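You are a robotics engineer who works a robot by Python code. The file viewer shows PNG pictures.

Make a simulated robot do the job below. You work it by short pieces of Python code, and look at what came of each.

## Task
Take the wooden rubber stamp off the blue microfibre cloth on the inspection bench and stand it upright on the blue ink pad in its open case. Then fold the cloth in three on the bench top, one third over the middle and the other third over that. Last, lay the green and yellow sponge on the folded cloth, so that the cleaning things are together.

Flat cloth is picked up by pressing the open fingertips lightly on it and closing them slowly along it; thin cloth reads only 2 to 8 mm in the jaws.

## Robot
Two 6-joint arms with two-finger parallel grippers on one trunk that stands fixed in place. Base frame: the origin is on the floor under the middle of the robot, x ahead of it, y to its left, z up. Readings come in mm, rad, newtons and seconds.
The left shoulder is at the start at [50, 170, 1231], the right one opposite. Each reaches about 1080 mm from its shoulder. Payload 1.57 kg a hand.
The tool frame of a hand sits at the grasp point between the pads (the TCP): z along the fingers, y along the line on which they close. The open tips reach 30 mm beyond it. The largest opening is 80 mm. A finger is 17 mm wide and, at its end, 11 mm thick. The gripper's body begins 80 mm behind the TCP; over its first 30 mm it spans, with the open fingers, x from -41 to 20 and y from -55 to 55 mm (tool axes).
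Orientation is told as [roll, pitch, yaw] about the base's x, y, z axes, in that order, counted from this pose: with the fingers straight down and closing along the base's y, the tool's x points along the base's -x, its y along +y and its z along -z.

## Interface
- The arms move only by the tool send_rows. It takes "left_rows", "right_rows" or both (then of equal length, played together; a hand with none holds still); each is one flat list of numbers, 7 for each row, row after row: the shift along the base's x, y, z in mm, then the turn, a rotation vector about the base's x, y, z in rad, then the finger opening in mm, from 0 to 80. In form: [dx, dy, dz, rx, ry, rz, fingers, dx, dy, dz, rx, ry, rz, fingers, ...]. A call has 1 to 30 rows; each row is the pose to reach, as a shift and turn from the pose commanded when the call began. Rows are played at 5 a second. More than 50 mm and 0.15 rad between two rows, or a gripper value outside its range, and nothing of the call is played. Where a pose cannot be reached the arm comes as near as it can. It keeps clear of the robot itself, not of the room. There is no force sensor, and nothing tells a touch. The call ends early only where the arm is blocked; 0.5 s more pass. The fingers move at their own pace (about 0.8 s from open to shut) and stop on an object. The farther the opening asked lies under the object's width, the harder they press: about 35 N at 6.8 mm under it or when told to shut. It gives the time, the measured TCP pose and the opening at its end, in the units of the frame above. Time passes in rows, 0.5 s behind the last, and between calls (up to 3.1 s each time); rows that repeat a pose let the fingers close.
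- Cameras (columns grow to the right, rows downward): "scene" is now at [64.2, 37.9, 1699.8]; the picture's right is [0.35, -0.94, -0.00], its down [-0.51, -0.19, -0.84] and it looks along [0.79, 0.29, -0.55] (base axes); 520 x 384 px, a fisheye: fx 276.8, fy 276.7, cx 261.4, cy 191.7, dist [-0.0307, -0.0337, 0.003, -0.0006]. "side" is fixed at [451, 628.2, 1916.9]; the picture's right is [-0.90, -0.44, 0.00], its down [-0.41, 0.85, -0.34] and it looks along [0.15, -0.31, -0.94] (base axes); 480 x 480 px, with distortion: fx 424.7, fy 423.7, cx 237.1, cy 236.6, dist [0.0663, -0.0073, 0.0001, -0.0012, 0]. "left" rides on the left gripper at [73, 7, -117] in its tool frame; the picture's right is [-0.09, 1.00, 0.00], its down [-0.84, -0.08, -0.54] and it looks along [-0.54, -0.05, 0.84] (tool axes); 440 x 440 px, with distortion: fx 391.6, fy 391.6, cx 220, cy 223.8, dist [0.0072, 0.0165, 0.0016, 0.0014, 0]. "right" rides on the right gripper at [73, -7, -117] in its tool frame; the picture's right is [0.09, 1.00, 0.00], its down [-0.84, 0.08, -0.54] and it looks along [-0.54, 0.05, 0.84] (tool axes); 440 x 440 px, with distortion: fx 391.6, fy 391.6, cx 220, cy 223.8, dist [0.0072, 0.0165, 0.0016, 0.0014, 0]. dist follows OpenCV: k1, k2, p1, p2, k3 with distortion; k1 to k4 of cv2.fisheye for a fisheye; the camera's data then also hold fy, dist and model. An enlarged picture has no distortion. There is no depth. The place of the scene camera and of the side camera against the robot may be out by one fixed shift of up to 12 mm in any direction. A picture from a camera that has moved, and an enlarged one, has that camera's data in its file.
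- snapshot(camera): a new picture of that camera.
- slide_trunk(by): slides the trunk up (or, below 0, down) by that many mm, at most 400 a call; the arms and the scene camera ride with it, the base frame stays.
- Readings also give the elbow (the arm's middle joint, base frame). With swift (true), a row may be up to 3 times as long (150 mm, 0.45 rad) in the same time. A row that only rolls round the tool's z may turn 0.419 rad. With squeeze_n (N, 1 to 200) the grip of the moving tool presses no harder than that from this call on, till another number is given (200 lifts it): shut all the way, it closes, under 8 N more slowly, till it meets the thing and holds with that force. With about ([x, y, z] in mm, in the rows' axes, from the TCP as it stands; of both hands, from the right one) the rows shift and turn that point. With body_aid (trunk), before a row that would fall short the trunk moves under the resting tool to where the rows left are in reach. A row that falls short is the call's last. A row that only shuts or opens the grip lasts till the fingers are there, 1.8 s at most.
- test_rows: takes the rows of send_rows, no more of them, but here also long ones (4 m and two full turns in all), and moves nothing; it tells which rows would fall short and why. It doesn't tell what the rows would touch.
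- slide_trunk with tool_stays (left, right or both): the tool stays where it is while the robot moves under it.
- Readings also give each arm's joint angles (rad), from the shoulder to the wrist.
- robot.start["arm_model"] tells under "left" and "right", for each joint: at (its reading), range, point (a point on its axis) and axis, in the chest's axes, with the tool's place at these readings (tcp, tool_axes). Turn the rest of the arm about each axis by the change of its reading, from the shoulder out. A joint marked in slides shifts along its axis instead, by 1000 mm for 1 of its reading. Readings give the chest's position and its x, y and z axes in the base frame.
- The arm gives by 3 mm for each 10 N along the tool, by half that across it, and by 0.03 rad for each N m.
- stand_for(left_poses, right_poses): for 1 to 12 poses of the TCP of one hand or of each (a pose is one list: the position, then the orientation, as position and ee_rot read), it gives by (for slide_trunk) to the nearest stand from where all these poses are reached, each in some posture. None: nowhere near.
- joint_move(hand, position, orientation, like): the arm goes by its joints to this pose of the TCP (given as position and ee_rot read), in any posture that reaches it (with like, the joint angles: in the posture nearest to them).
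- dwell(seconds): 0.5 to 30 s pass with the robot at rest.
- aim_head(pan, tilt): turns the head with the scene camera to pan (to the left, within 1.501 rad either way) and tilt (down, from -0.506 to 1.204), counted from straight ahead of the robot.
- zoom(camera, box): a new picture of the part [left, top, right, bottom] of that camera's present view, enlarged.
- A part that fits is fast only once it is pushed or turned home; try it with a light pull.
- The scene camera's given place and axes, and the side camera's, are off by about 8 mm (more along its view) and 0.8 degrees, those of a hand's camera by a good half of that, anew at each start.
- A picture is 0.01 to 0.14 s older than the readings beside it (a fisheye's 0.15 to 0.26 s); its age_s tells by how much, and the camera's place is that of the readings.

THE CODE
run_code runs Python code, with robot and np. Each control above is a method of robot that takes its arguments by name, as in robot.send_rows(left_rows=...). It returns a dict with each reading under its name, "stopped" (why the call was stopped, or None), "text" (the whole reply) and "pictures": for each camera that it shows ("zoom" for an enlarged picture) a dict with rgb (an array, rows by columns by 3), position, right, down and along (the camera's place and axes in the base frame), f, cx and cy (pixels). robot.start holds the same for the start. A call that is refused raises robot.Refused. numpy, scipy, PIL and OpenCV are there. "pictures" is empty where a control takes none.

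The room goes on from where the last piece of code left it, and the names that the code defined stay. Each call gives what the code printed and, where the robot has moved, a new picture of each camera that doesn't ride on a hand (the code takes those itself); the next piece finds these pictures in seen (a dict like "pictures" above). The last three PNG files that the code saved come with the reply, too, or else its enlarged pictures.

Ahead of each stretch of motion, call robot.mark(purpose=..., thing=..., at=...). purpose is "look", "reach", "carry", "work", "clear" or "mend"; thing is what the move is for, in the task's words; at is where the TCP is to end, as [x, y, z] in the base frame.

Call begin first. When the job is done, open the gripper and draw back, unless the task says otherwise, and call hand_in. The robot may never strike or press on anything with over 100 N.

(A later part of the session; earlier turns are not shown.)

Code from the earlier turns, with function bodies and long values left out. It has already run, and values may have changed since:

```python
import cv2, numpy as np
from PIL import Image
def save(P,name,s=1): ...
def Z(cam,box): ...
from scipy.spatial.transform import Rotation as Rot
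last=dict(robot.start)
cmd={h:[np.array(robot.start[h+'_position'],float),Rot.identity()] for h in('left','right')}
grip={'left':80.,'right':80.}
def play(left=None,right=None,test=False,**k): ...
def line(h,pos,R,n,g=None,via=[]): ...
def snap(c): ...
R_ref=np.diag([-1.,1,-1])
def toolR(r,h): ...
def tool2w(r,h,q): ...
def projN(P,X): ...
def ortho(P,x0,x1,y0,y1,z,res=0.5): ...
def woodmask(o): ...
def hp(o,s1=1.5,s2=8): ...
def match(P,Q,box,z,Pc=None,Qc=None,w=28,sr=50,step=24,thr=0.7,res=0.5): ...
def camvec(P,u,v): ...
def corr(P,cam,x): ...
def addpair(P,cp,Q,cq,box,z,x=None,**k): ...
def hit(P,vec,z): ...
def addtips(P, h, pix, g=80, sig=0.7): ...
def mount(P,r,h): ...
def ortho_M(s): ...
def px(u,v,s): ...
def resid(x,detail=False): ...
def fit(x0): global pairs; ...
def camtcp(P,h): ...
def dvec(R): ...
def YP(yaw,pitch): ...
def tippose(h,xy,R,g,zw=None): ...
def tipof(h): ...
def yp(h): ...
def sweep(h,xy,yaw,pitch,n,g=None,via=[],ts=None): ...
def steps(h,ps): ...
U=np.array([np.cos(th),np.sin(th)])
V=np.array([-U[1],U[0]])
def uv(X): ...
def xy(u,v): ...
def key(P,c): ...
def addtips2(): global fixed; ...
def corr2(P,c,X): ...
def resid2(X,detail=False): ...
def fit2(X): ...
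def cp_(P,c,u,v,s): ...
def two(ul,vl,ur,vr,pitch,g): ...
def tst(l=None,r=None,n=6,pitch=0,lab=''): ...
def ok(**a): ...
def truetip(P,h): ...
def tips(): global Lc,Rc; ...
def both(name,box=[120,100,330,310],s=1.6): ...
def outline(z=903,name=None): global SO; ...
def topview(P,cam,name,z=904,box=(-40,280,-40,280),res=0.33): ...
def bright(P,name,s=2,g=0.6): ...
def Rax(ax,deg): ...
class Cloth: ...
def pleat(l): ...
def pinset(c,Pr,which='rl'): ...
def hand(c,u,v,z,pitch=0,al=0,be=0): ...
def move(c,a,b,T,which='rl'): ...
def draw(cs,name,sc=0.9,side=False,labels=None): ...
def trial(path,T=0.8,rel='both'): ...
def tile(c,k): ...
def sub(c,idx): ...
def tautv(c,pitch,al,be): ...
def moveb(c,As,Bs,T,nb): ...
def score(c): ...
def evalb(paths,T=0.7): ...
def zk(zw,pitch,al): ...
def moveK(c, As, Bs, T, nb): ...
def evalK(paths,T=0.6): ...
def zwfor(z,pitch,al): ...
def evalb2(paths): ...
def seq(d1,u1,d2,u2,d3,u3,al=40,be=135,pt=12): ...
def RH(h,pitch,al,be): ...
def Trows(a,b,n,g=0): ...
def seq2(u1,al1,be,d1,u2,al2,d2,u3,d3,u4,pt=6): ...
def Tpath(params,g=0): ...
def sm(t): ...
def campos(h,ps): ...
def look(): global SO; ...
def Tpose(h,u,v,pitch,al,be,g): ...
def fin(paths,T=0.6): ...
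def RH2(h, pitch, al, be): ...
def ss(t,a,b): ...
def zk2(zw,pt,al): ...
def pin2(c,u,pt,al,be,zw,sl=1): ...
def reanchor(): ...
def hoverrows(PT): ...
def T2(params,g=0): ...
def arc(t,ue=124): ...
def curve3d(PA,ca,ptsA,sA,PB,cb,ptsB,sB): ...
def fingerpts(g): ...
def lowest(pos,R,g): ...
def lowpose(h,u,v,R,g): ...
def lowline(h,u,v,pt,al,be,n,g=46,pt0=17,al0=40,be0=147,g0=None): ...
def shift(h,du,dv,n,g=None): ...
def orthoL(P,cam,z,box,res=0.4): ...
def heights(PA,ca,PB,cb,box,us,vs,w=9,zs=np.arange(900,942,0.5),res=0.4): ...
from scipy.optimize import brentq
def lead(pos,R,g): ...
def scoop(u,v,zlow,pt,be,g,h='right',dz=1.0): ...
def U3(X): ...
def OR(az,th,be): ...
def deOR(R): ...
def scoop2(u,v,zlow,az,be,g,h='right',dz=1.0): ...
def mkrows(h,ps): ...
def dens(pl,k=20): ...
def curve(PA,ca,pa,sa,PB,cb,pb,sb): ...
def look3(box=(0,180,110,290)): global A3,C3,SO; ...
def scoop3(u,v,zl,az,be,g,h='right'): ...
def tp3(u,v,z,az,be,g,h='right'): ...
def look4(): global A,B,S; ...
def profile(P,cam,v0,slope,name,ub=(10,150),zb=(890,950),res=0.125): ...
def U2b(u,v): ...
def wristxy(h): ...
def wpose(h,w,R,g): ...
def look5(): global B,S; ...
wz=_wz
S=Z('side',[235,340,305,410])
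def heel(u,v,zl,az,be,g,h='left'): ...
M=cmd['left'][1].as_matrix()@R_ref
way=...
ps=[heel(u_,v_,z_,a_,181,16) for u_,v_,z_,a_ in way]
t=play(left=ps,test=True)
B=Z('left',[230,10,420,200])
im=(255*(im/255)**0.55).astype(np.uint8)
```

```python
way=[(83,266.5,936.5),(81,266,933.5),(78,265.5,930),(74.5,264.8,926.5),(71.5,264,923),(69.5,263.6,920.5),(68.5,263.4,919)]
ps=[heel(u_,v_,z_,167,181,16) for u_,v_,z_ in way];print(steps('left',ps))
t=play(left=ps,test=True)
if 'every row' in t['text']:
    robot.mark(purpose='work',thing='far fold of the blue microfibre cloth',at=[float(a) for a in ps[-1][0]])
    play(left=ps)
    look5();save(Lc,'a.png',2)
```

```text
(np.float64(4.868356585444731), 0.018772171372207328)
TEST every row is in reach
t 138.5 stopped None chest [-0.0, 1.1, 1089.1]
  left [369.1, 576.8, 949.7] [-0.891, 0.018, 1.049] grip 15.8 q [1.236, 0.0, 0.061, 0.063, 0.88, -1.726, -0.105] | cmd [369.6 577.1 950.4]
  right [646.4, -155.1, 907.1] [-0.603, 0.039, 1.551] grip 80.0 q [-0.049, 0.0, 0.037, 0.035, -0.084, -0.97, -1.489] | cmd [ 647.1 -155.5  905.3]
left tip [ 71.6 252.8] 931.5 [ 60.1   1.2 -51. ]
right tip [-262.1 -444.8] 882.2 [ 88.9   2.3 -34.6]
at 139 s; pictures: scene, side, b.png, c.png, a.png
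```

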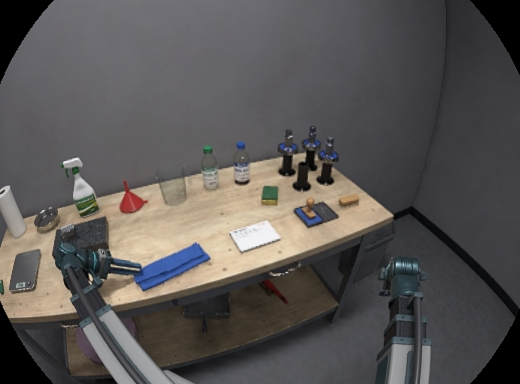

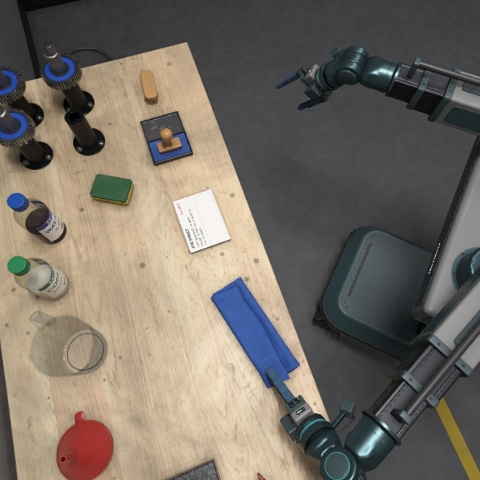

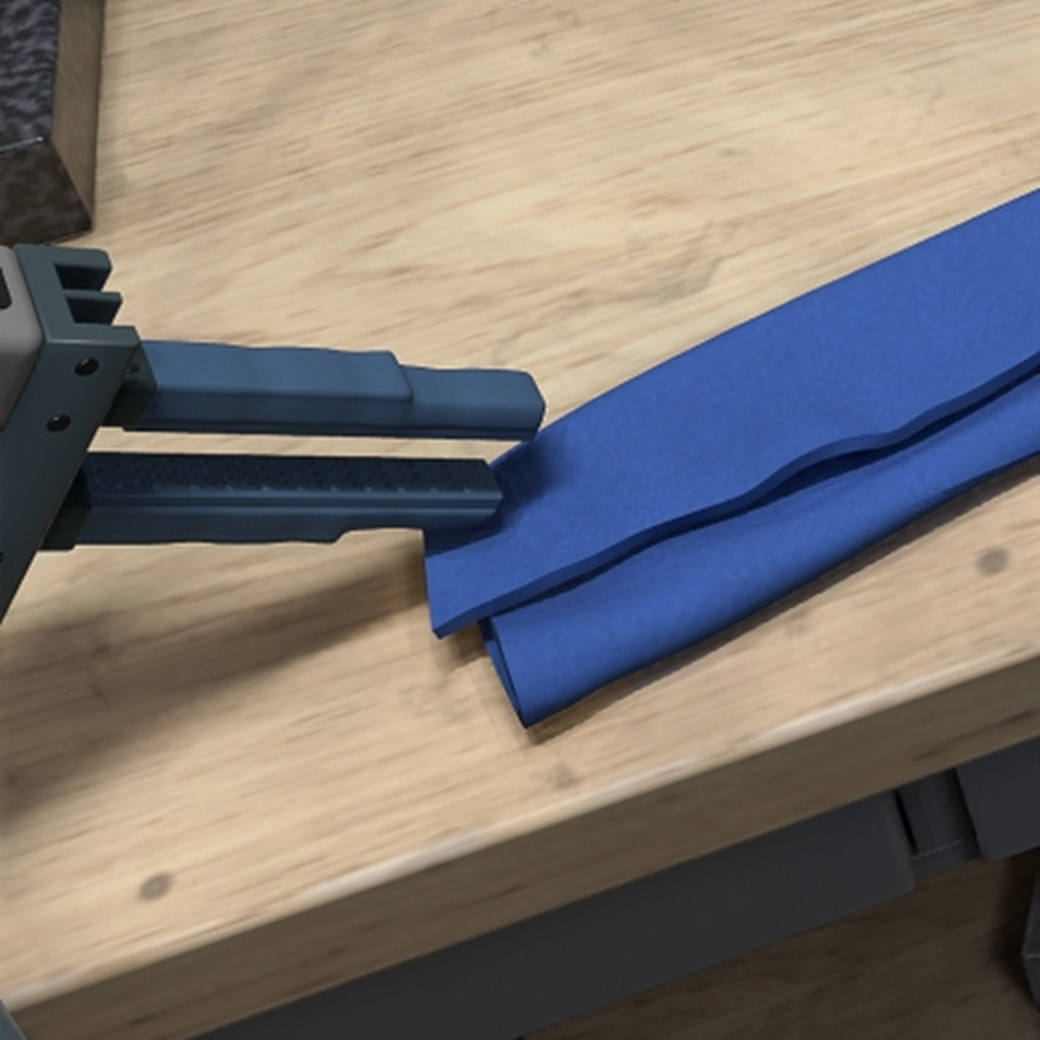

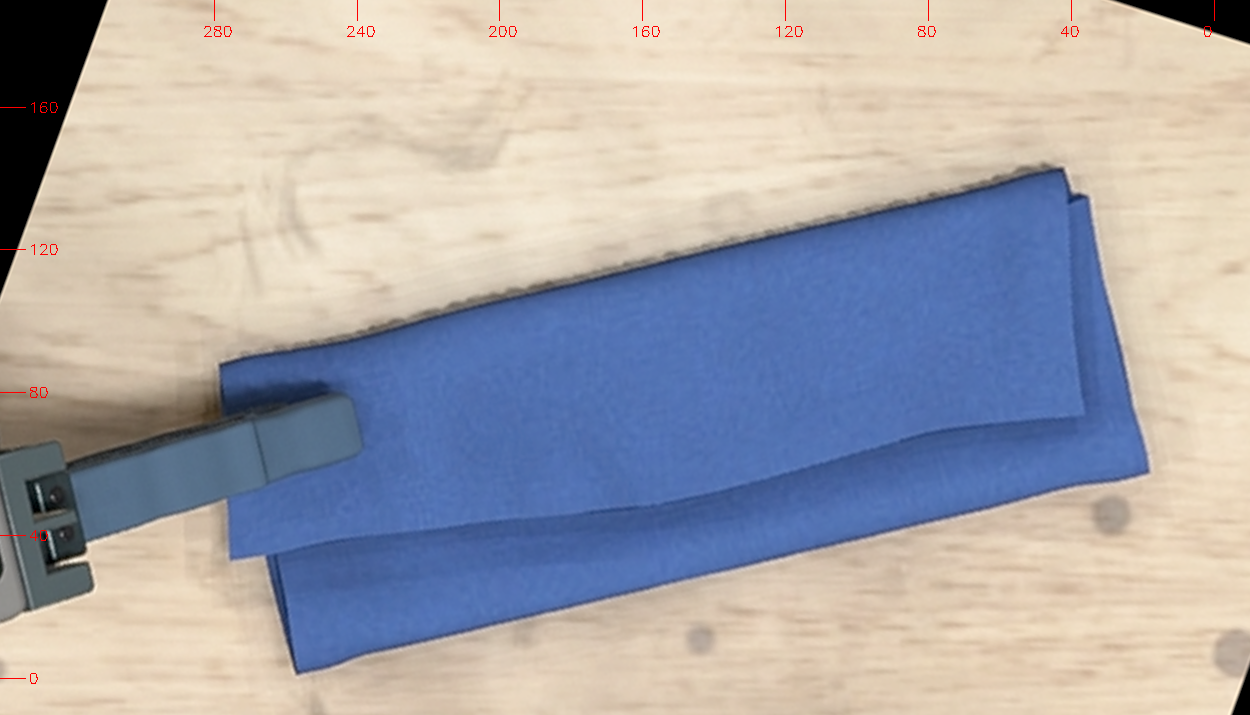

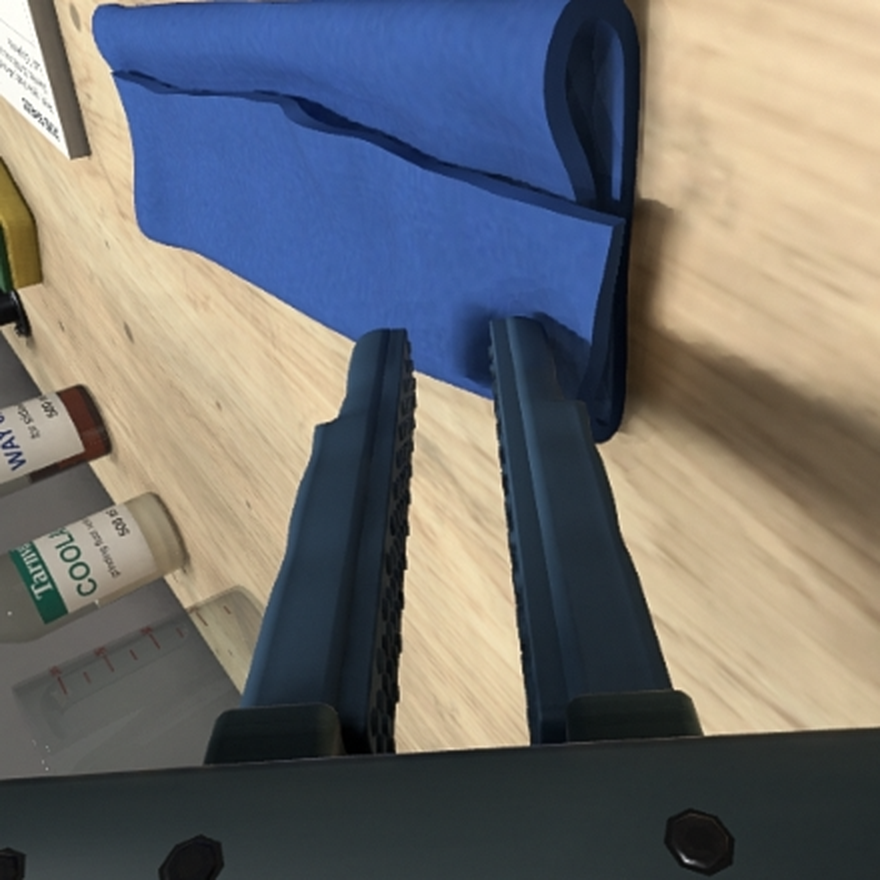

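```python
B=Z('left',[230,80,380,230])
im=np.array(B['rgb']).astype(float);im=(255*(im/255)**0.55).astype(np.uint8);Image.fromarray(im).resize((880,880),Image.LANCZOS).save('b.png')
profile(B,'left',276,0.03,'a.png',ub=(20,110),zb=(890,945),res=0.09)
```

```text
at 139 s; pictures: b.png, a.png
```

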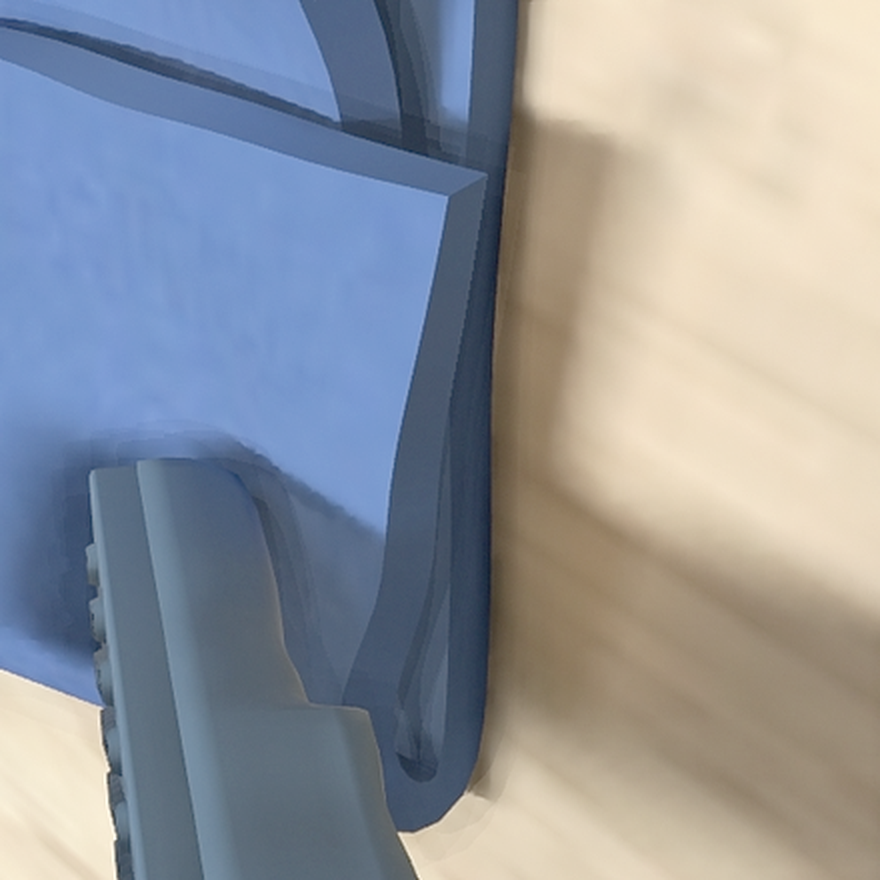

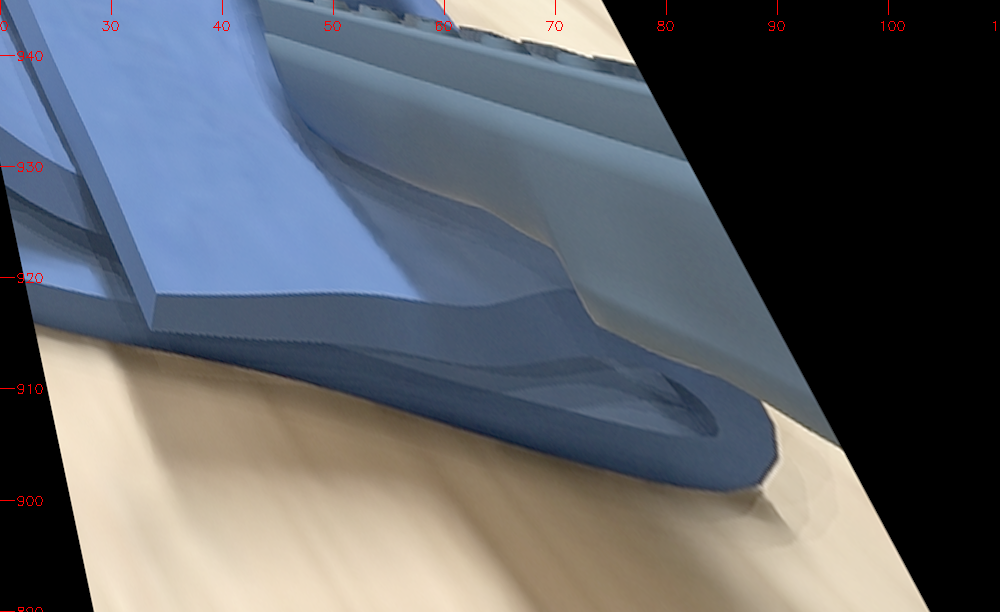

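```python
way=[(68,263.3,917.5),(68,263.3,916.5),(68,263.3,916.5),(68,263.3,916.5)]
ps=[heel(u_,v_,z_,167,181,16) for u_,v_,z_ in way]
way2=[(68,263.3,919),(68,263.3,922),(68,263.3,925.5),(68,263.3,929.5),(68,263.3,934),(68,263.5,939),(68,264,943)]
ps2=[heel(u_,v_,z_,167,181,16) for u_,v_,z_ in way2]
t=play(left=ps+ps2,test=True)
if 'every row' in t['text']:
    robot.mark(purpose='work',thing='far fold of the blue microfibre cloth',at=[float(a) for a in ps[-1][0]])
    r=play(left=ps)
    if not r['stopped'] and 'short' not in r['text']:
        robot.mark(purpose='clear',thing='blue microfibre cloth',at=[float(a) for a in ps2[-1][0]])
        play(left=ps2)
    look5();save(Lc,'a.png',2)
```

```text
TEST every row is in reach
t 139.4 stopped None chest [-0.0, 1.0, 1089.1]
  left [370.3, 578.0, 948.6] [-0.877, 0.018, 1.049] grip 15.7 q [1.232, 0.0, 0.061, 0.063, 0.867, -1.721, -0.105] | cmd [369.7 576.4 948. ]
  right [646.4, -155.1, 907.1] [-0.603, 0.039, 1.551] grip 80.0 q [-0.049, 0.0, 0.037, 0.035, -0.084, -0.97, -1.489] | cmd [ 647.1 -155.5  905.3]
t 141.3 stopped None chest [-0.0, 1.1, 1089.1]
  left [366.4, 578.5, 972.0] [-1.011, 0.02, 1.049] grip 15.8 q [1.272, 0.0, 0.063, 0.065, 0.998, -1.772, -0.106] | cmd [365.4 579.2 972.8]
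  right [646.4, -155.1, 907.1] [-0.603, 0.039, 1.551] grip 80.0 q [-0.049, 0.0, 0.037, 0.035, -0.084, -0.97, -1.489] | cmd [ 647.1 -155.5  905.3]
left tip [ 70.5 255.5] 956.4 [ 60.    1.1 -58. ]
right tip [-262.1 -444.8] 882.2 [ 88.9   2.3 -34.6]
at 141 s; pictures: scene, side, b.png, c.png, a.png
```

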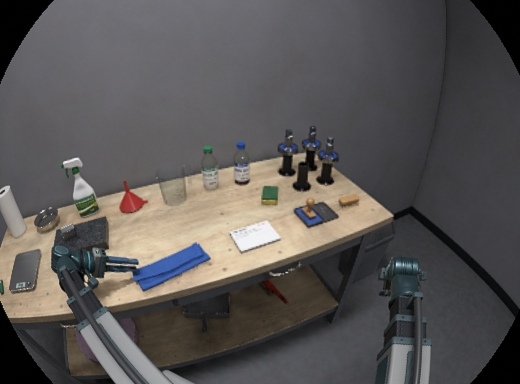

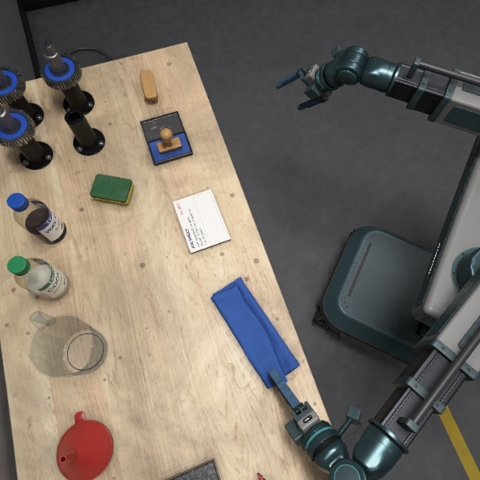

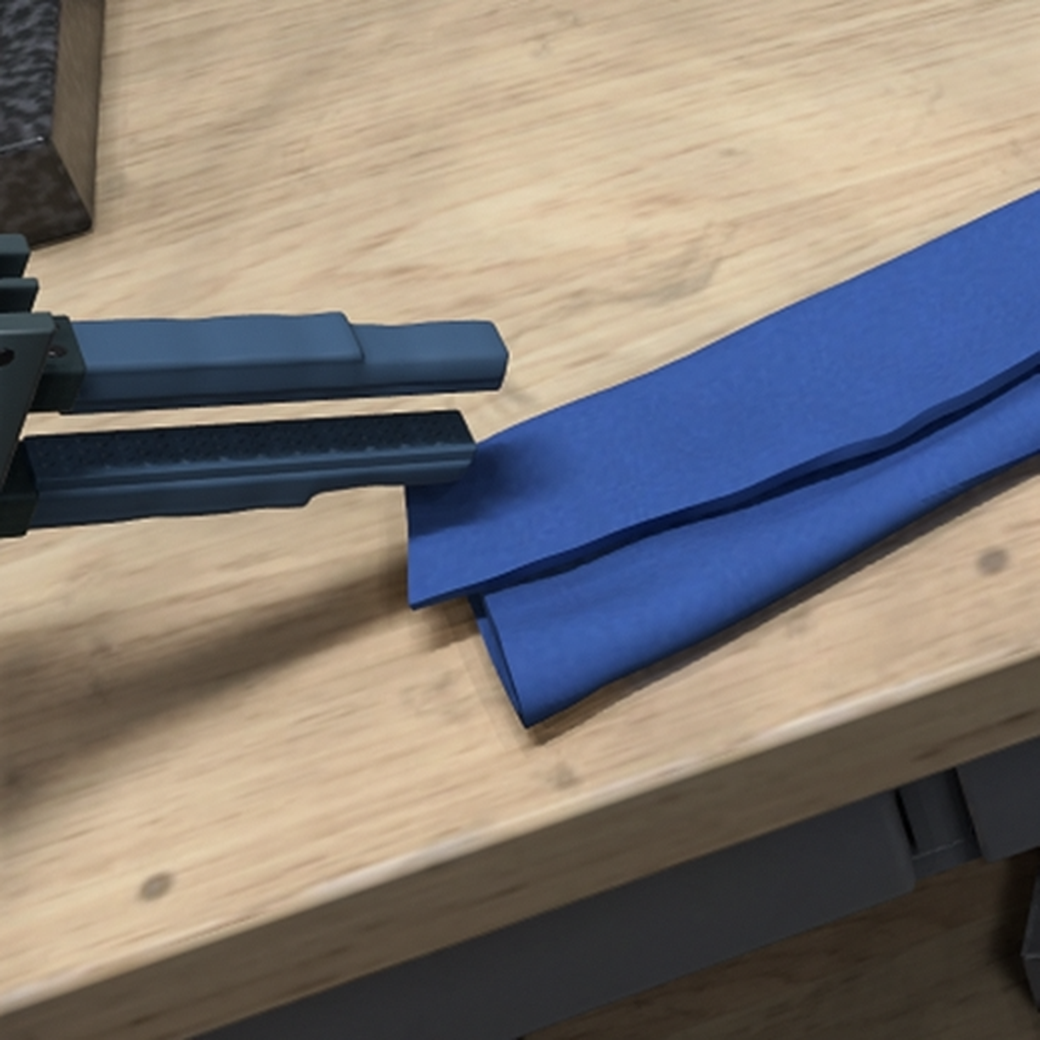

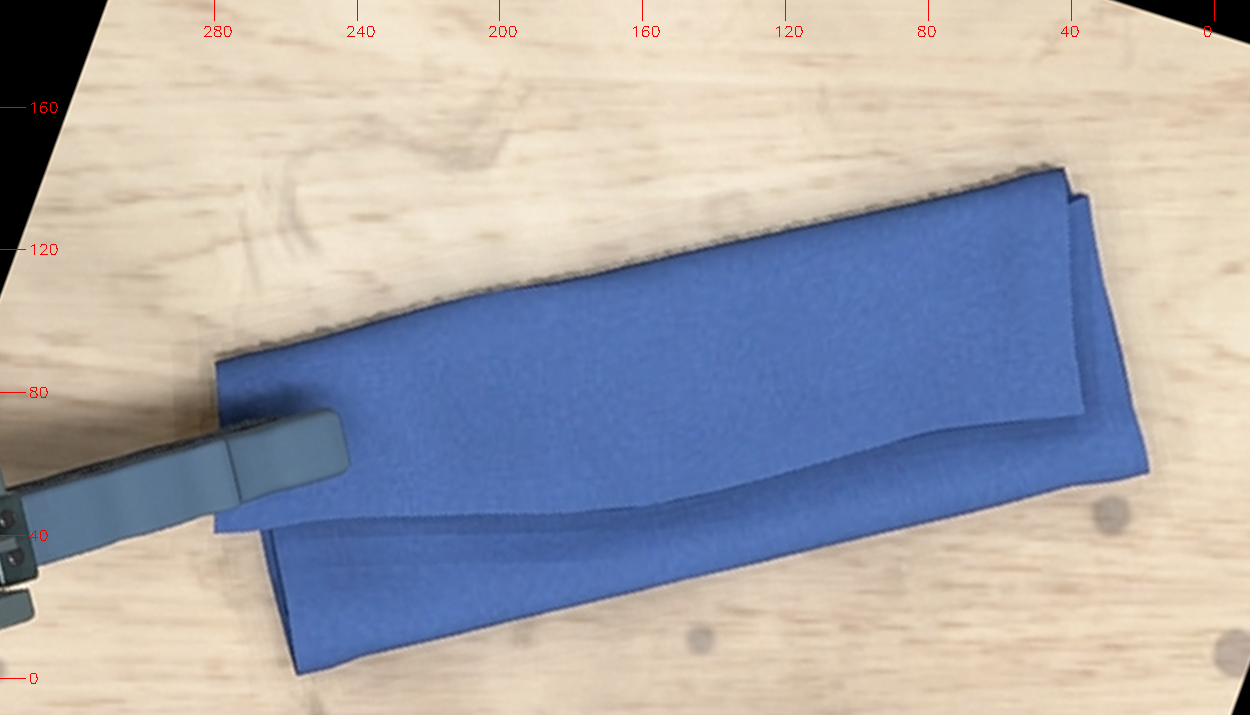

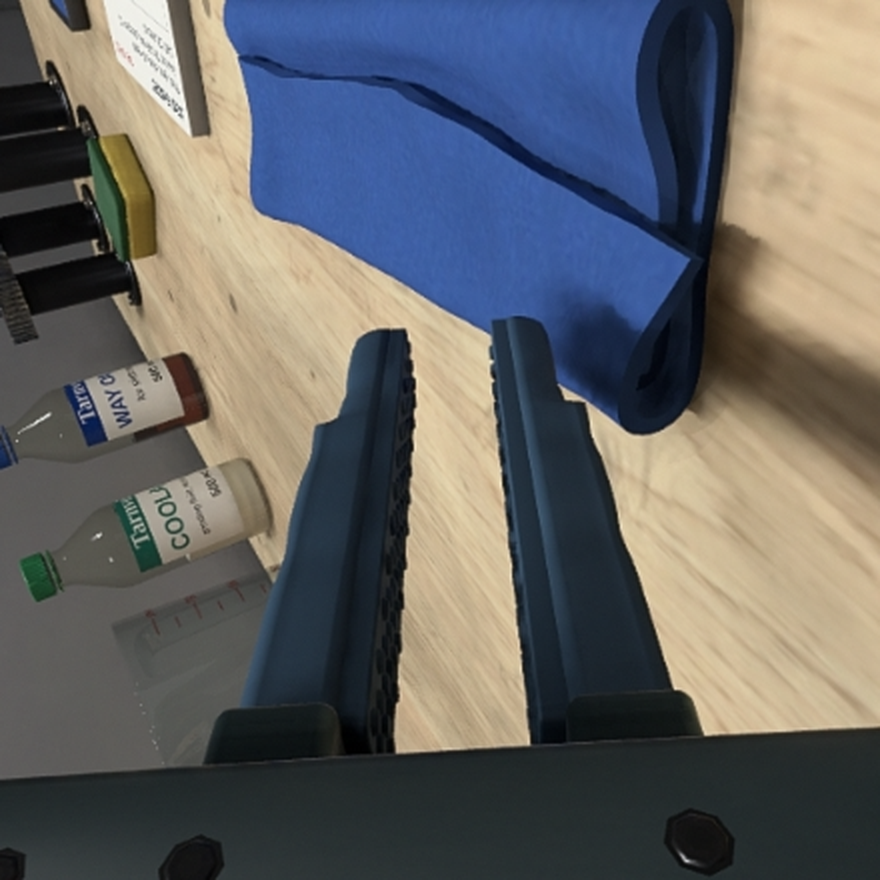

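```python
way=[(63,263,942.5),(53,260.5,941),(41,257,937),(32,254,931),(28,252.5,926),(26,252,922),(22.5,251.2,919.8),(18.5,250.3,919),(15.5,249.6,919)]
ps=[heel(u_,v_,z_,167,181,16) for u_,v_,z_ in way];print(steps('left',ps))
t=play(left=ps,test=True)
if 'every row' in t['text']:
    robot.mark(purpose='work',thing='near fold of the blue microfibre cloth',at=[float(a) for a in ps[-1][0]])
    play(left=ps)
    look5();save(Lc,'a.png',2)
    topview(S,'side','c.png',box=(-40,160,-10,340),res=0.28)
```

```text
(np.float64(13.092055282959574), 0.030895868769508048)
TEST every row is in reach
t 144.0 stopped None chest [-0.0, 1.0, 1089.1]
  left [344.5, 531.1, 949.3] [-0.888, 0.019, 1.051] grip 15.8 q [1.253, 0.0, 0.033, 0.035, 0.876, -1.738, -0.113] | cmd [343.  529.2 950.4]
  right [646.4, -155.1, 907.1] [-0.603, 0.039, 1.551] grip 80.0 q [-0.049, 0.0, 0.037, 0.035, -0.084, -0.97, -1.489] | cmd [ 647.1 -155.5  905.3]
left tip [ 18.7 238.6] 931.7 [ 60.3   1.2 -50.8]
right tip [-262.1 -444.8] 882.2 [ 88.9   2.3 -34.6]
at 144 s; pictures: scene, side, b.png, a.png, c.png
```

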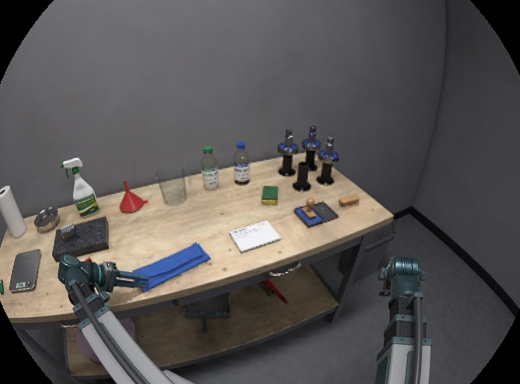

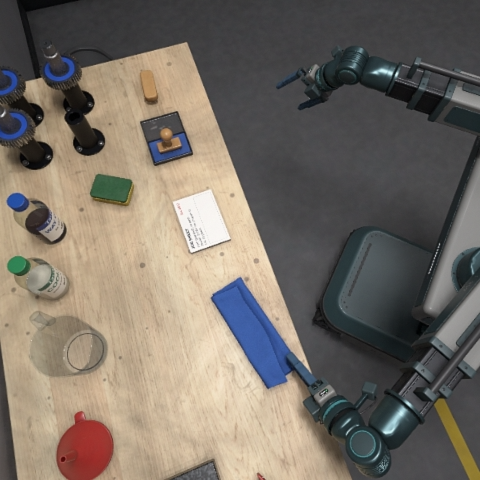

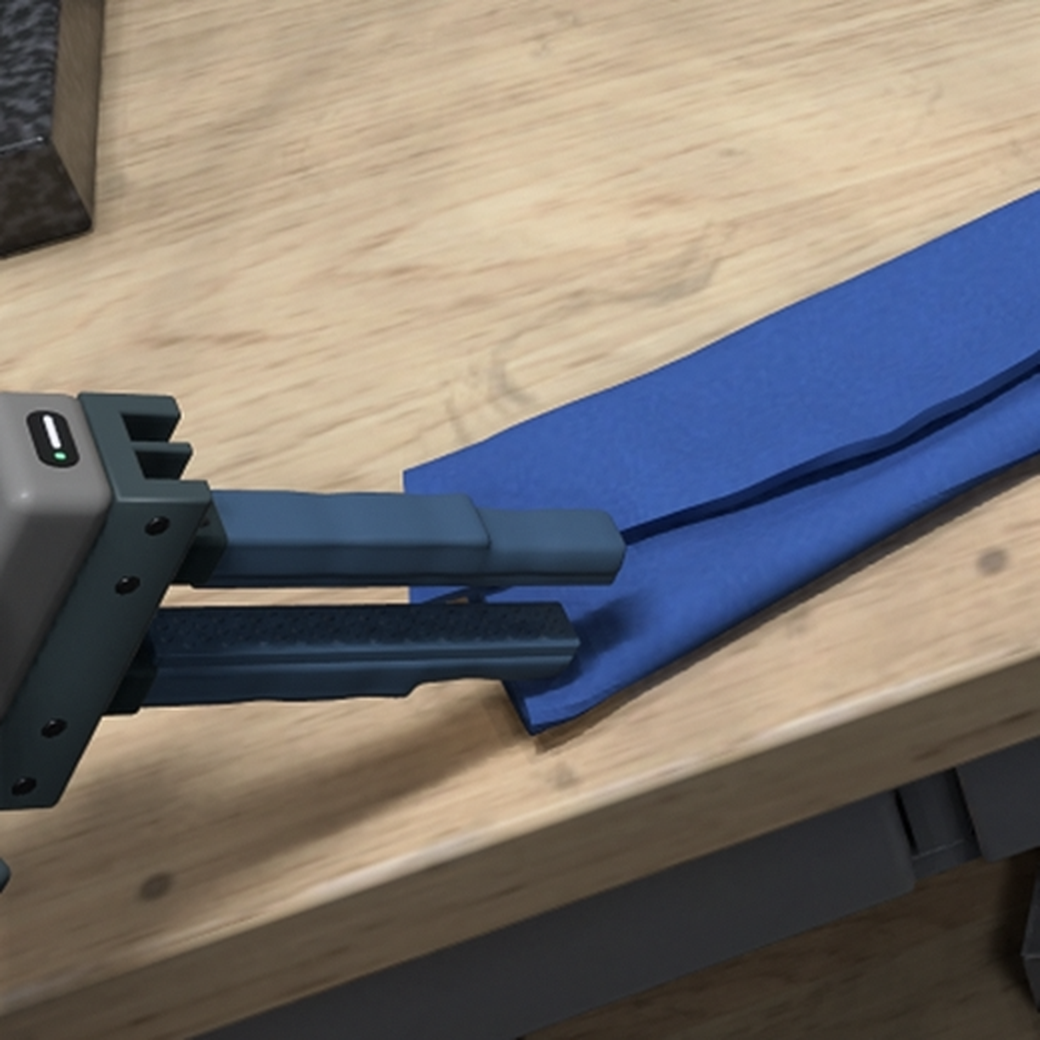

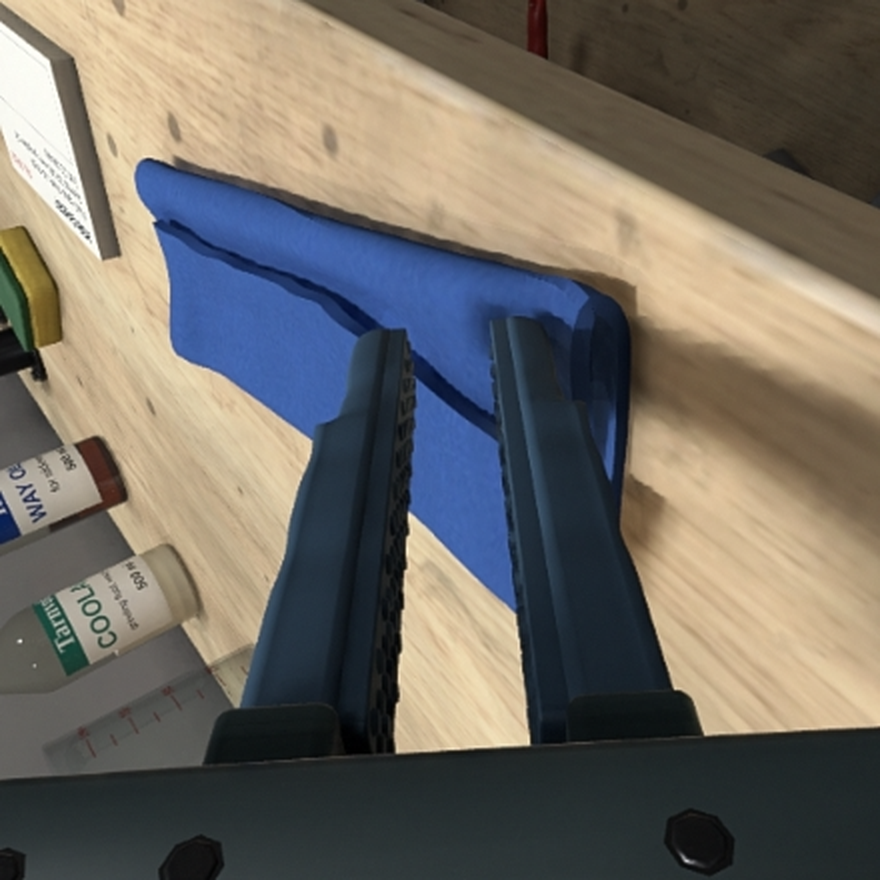

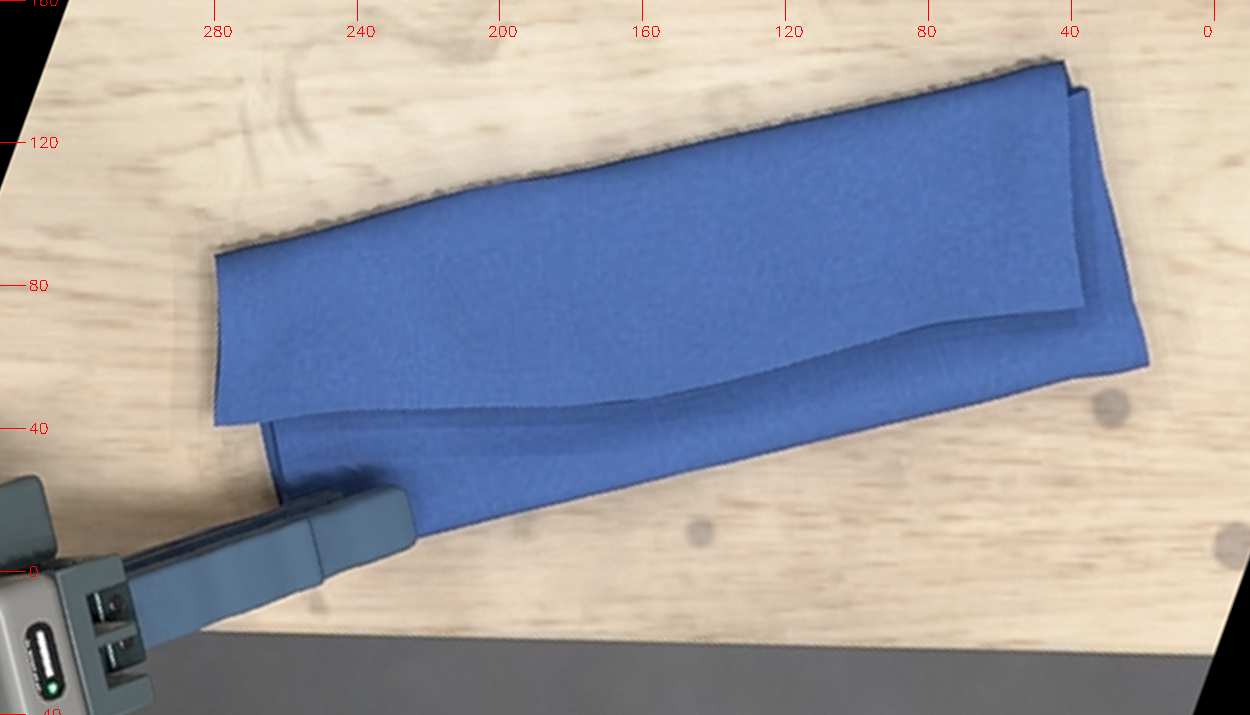

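```python
B=Z('left',[220,120,380,280])
im=np.array(B['rgb']).astype(float);im=(255*(im/255)**0.55).astype(np.uint8);Image.fromarray(im).resize((880,880),Image.LANCZOS).save('b.png')
profile(B,'left',253.5,0.2,'a.png',ub=(-15,75),zb=(890,945),res=0.09)
```

```text
at 144 s; pictures: b.png, a.png
```

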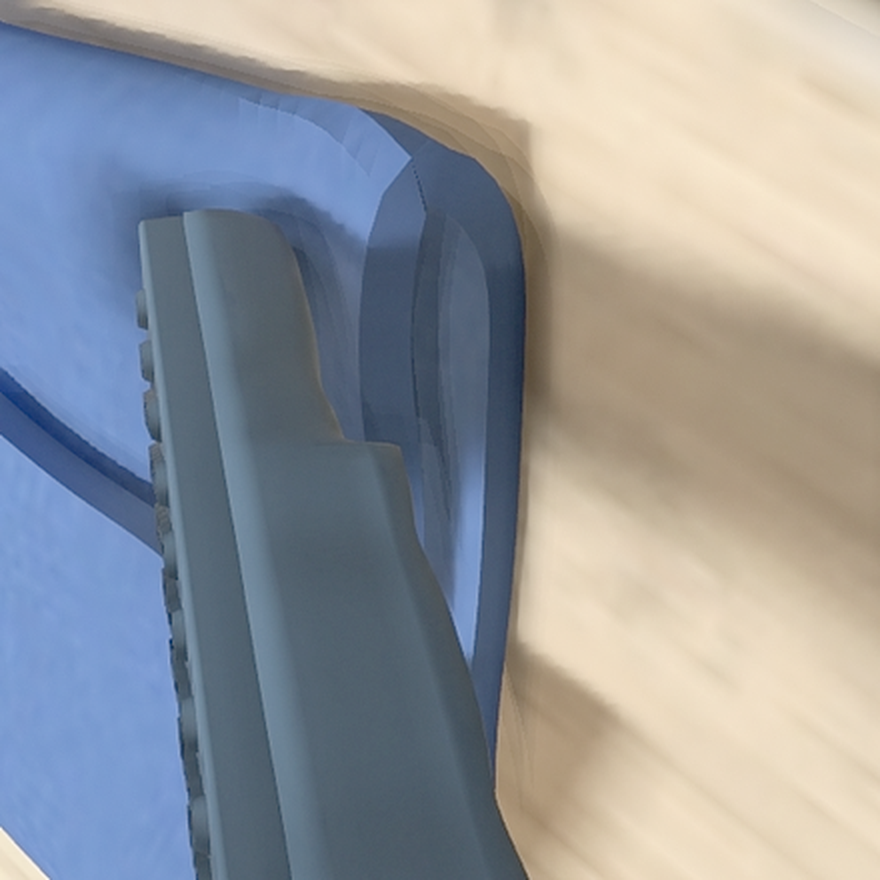

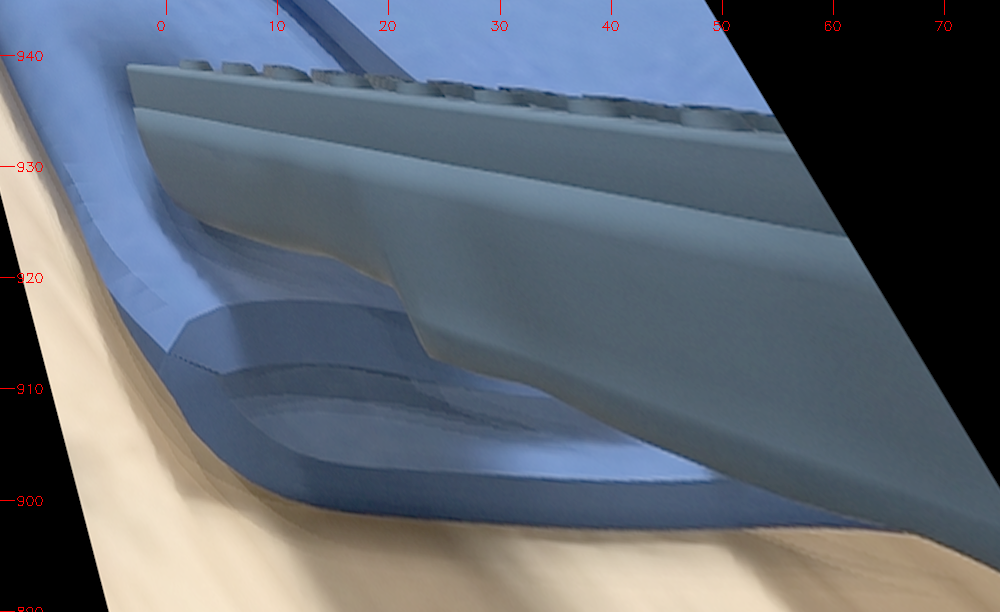

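```python
way=[(13.5,249.2,916,167),(11.5,248.7,913.5,167),(10.5,248.5,912,167),(12,249,912,167.3),(18,250.5,912,168.8),(27,252.5,912,171),(36,254,912,173.3),(41,254.7,912,174.6),(42,254.8,912,175)]
ps=[heel(u_,v_,z_,a_,181,16) for u_,v_,z_,a_ in way];print(steps('left',ps))
t=play(left=ps,test=True)
if 'every row' in t['text']:
    robot.mark(purpose='work',thing='near fold of the blue microfibre cloth',at=[float(a) for a in ps[-1][0]])
    play(left=ps)
    look5();save(Lc,'a.png',2)
    topview(S,'side','c.png',box=(-40,160,-10,340),res=0.28)
```

```text
(np.float64(9.625887218376194), 0.04014257279586992)
TEST every row is in reach
t 146.0 stopped None chest [-0.0, 1.1, 1089.1]
  left [360.3, 552.4, 942.2] [-0.847, 0.023, 0.912] grip 15.8 q [1.213, 0.0, 0.058, 0.059, 0.82, -1.808, -0.187] | cmd [359.5 552.5 943.7]
  right [646.4, -155.1, 907.1] [-0.603, 0.039, 1.551] grip 80.0 q [-0.049, 0.0, 0.037, 0.035, -0.084, -0.97, -1.489] | cmd [ 647.1 -155.5  905.3]
left tip [ 44.6 242.7] 923.3 [ 52.3   1.3 -48.5]
right tip [-262.1 -444.8] 882.2 [ 88.9   2.3 -34.6]
at 146 s; pictures: scene, side, b.png, a.png, c.png
```

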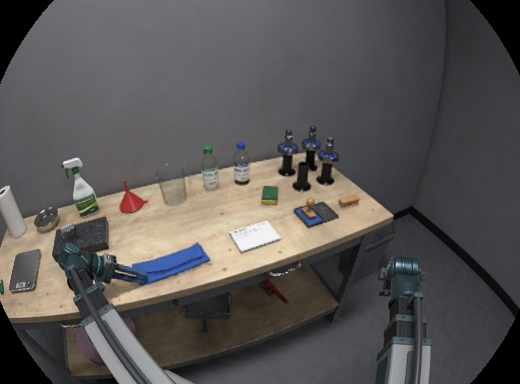

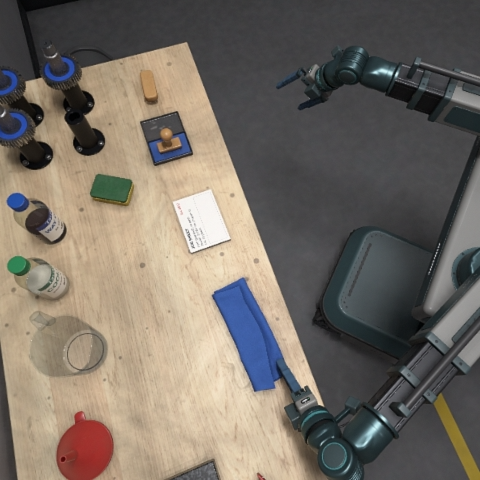

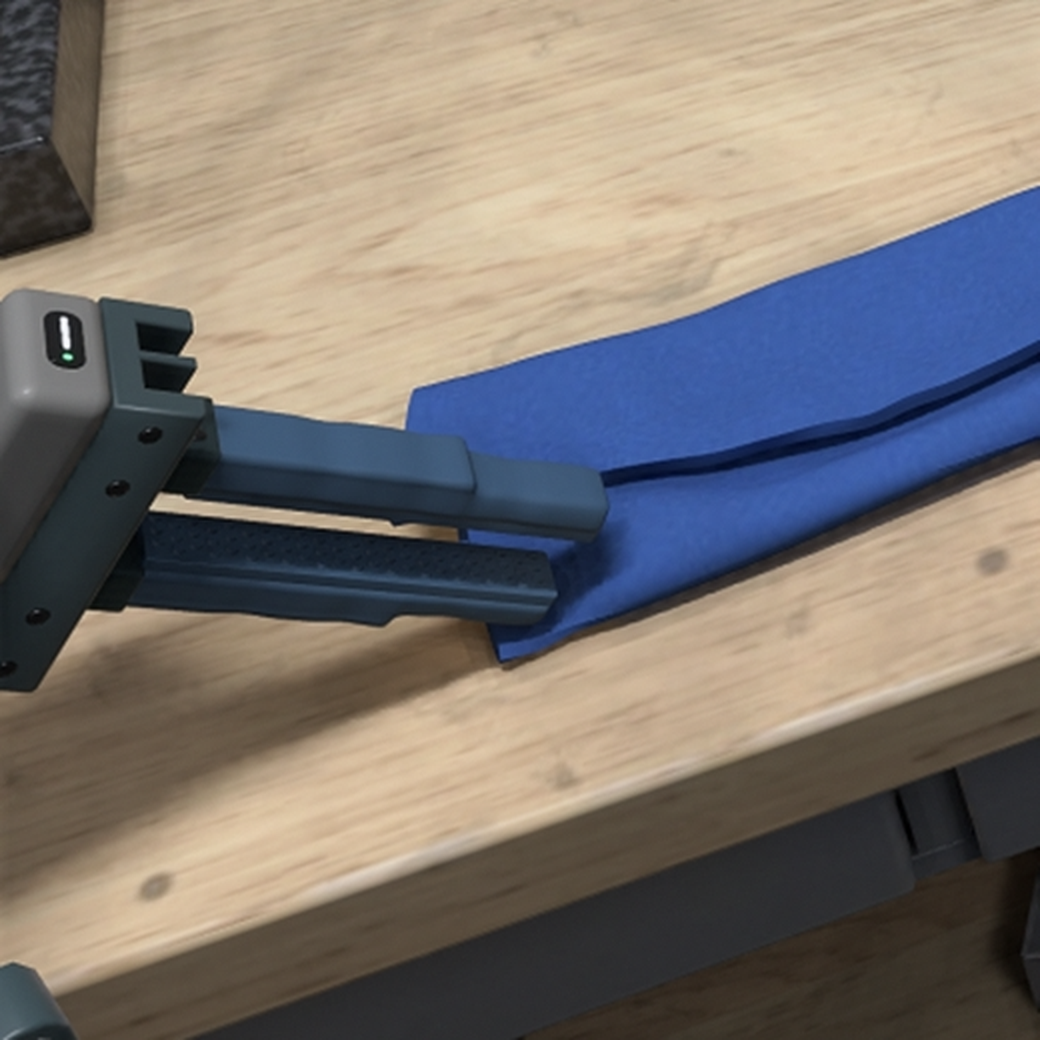

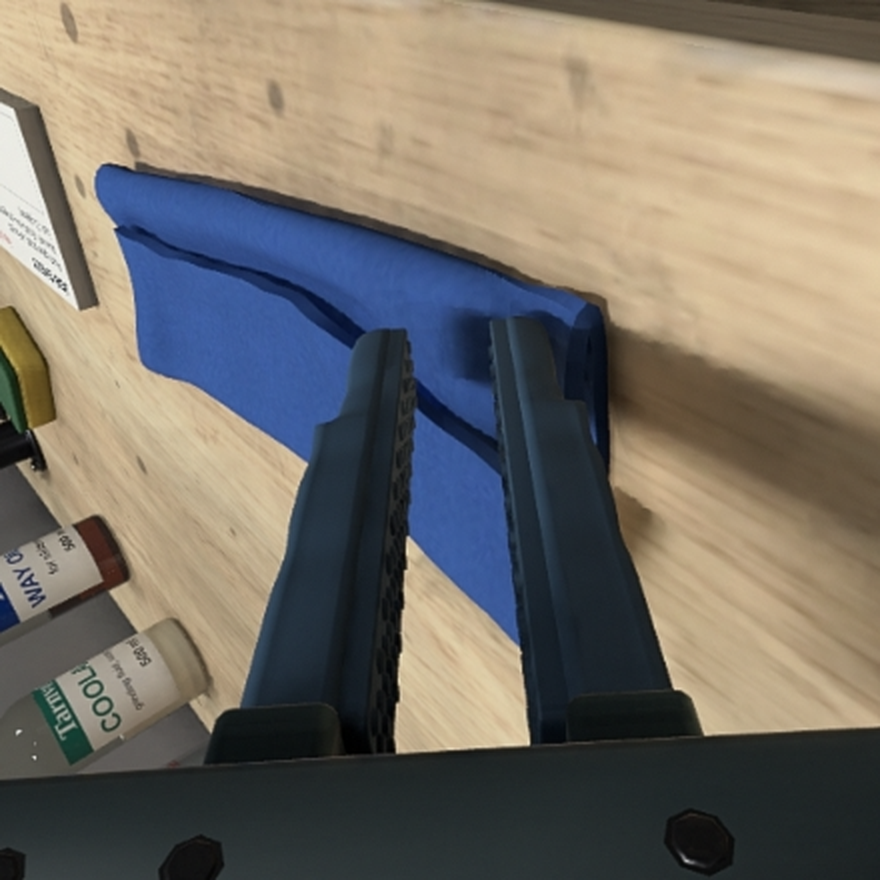

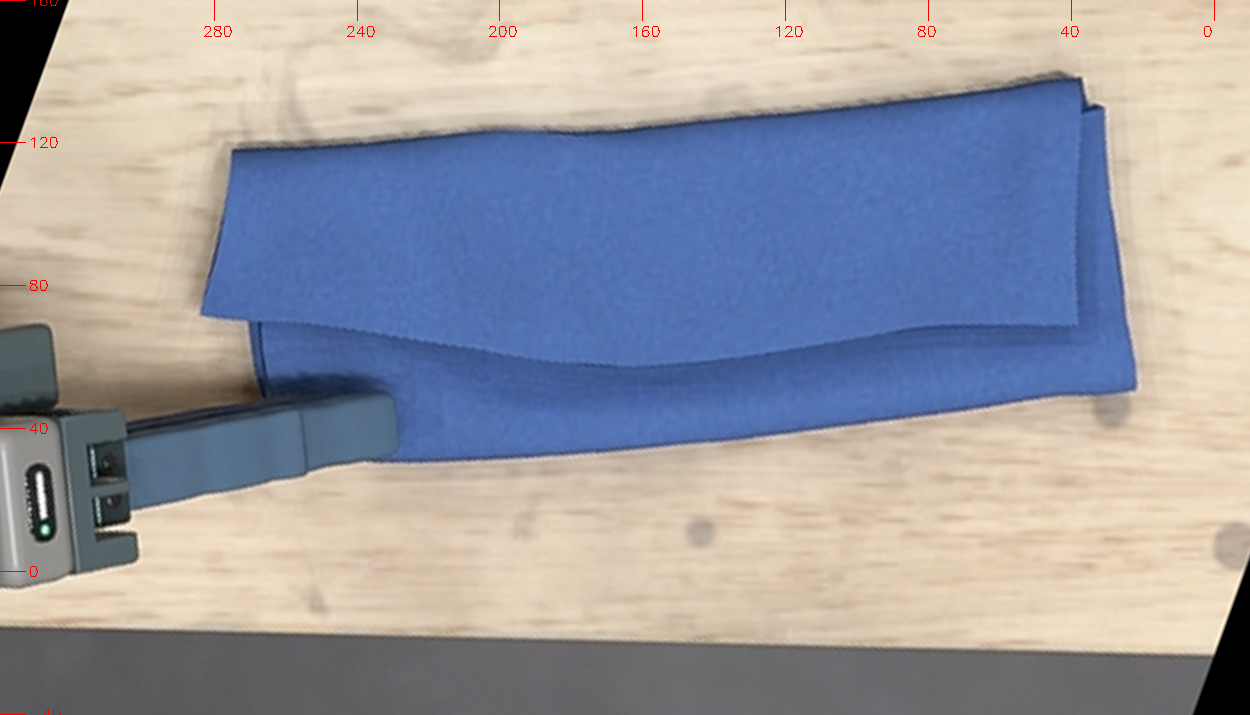

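```python
way=[(41.5,254.8,914),(40,254.6,917),(38.5,254.5,920.5),(37.5,254.5,925),(37,255.5,931),(37,258,938),(37,261,942)]
ps=[heel(u_,v_,z_,175,181,16) for u_,v_,z_ in way];print(steps('left',ps))
t=play(left=ps,test=True)
if 'every row' in t['text']:
    robot.mark(purpose='clear',thing='blue microfibre cloth',at=[float(a) for a in ps[-1][0]])
    play(left=ps)
    look5();save(Lc,'a.png',2)
    topview(S,'side','c.png',box=(-40,160,-10,340),res=0.28)
    B=Z('left',[230,100,420,290]);profile(B,'left',262,0.11,'b.png',ub=(15,135),zb=(890,945),res=0.11)
```

```text
(np.float64(7.474604026879236), 0.035972814872399984)
TEST every row is in reach
t 147.8 stopped None chest [-0.0, 1.2, 1089.1]
  left [348.1, 558.8, 970.6] [-1.008, 0.022, 0.91] grip 15.8 q [1.278, 0.0, 0.061, 0.063, 0.974, -1.89, -0.187] | cmd [347.6 556.4 971.9]
  right [646.3, -155.0, 907.2] [-0.603, 0.039, 1.551] grip 80.0 q [-0.049, 0.0, 0.037, 0.035, -0.084, -0.97, -1.489] | cmd [ 647.1 -155.5  905.3]
left tip [ 39.5 252.6] 956.0 [ 52.1   1.2 -57.7]
right tip [-262.1 -444.7] 882.2 [ 88.9   2.3 -34.6]
at 148 s; pictures: scene, side, a.png, c.png, b.png
```

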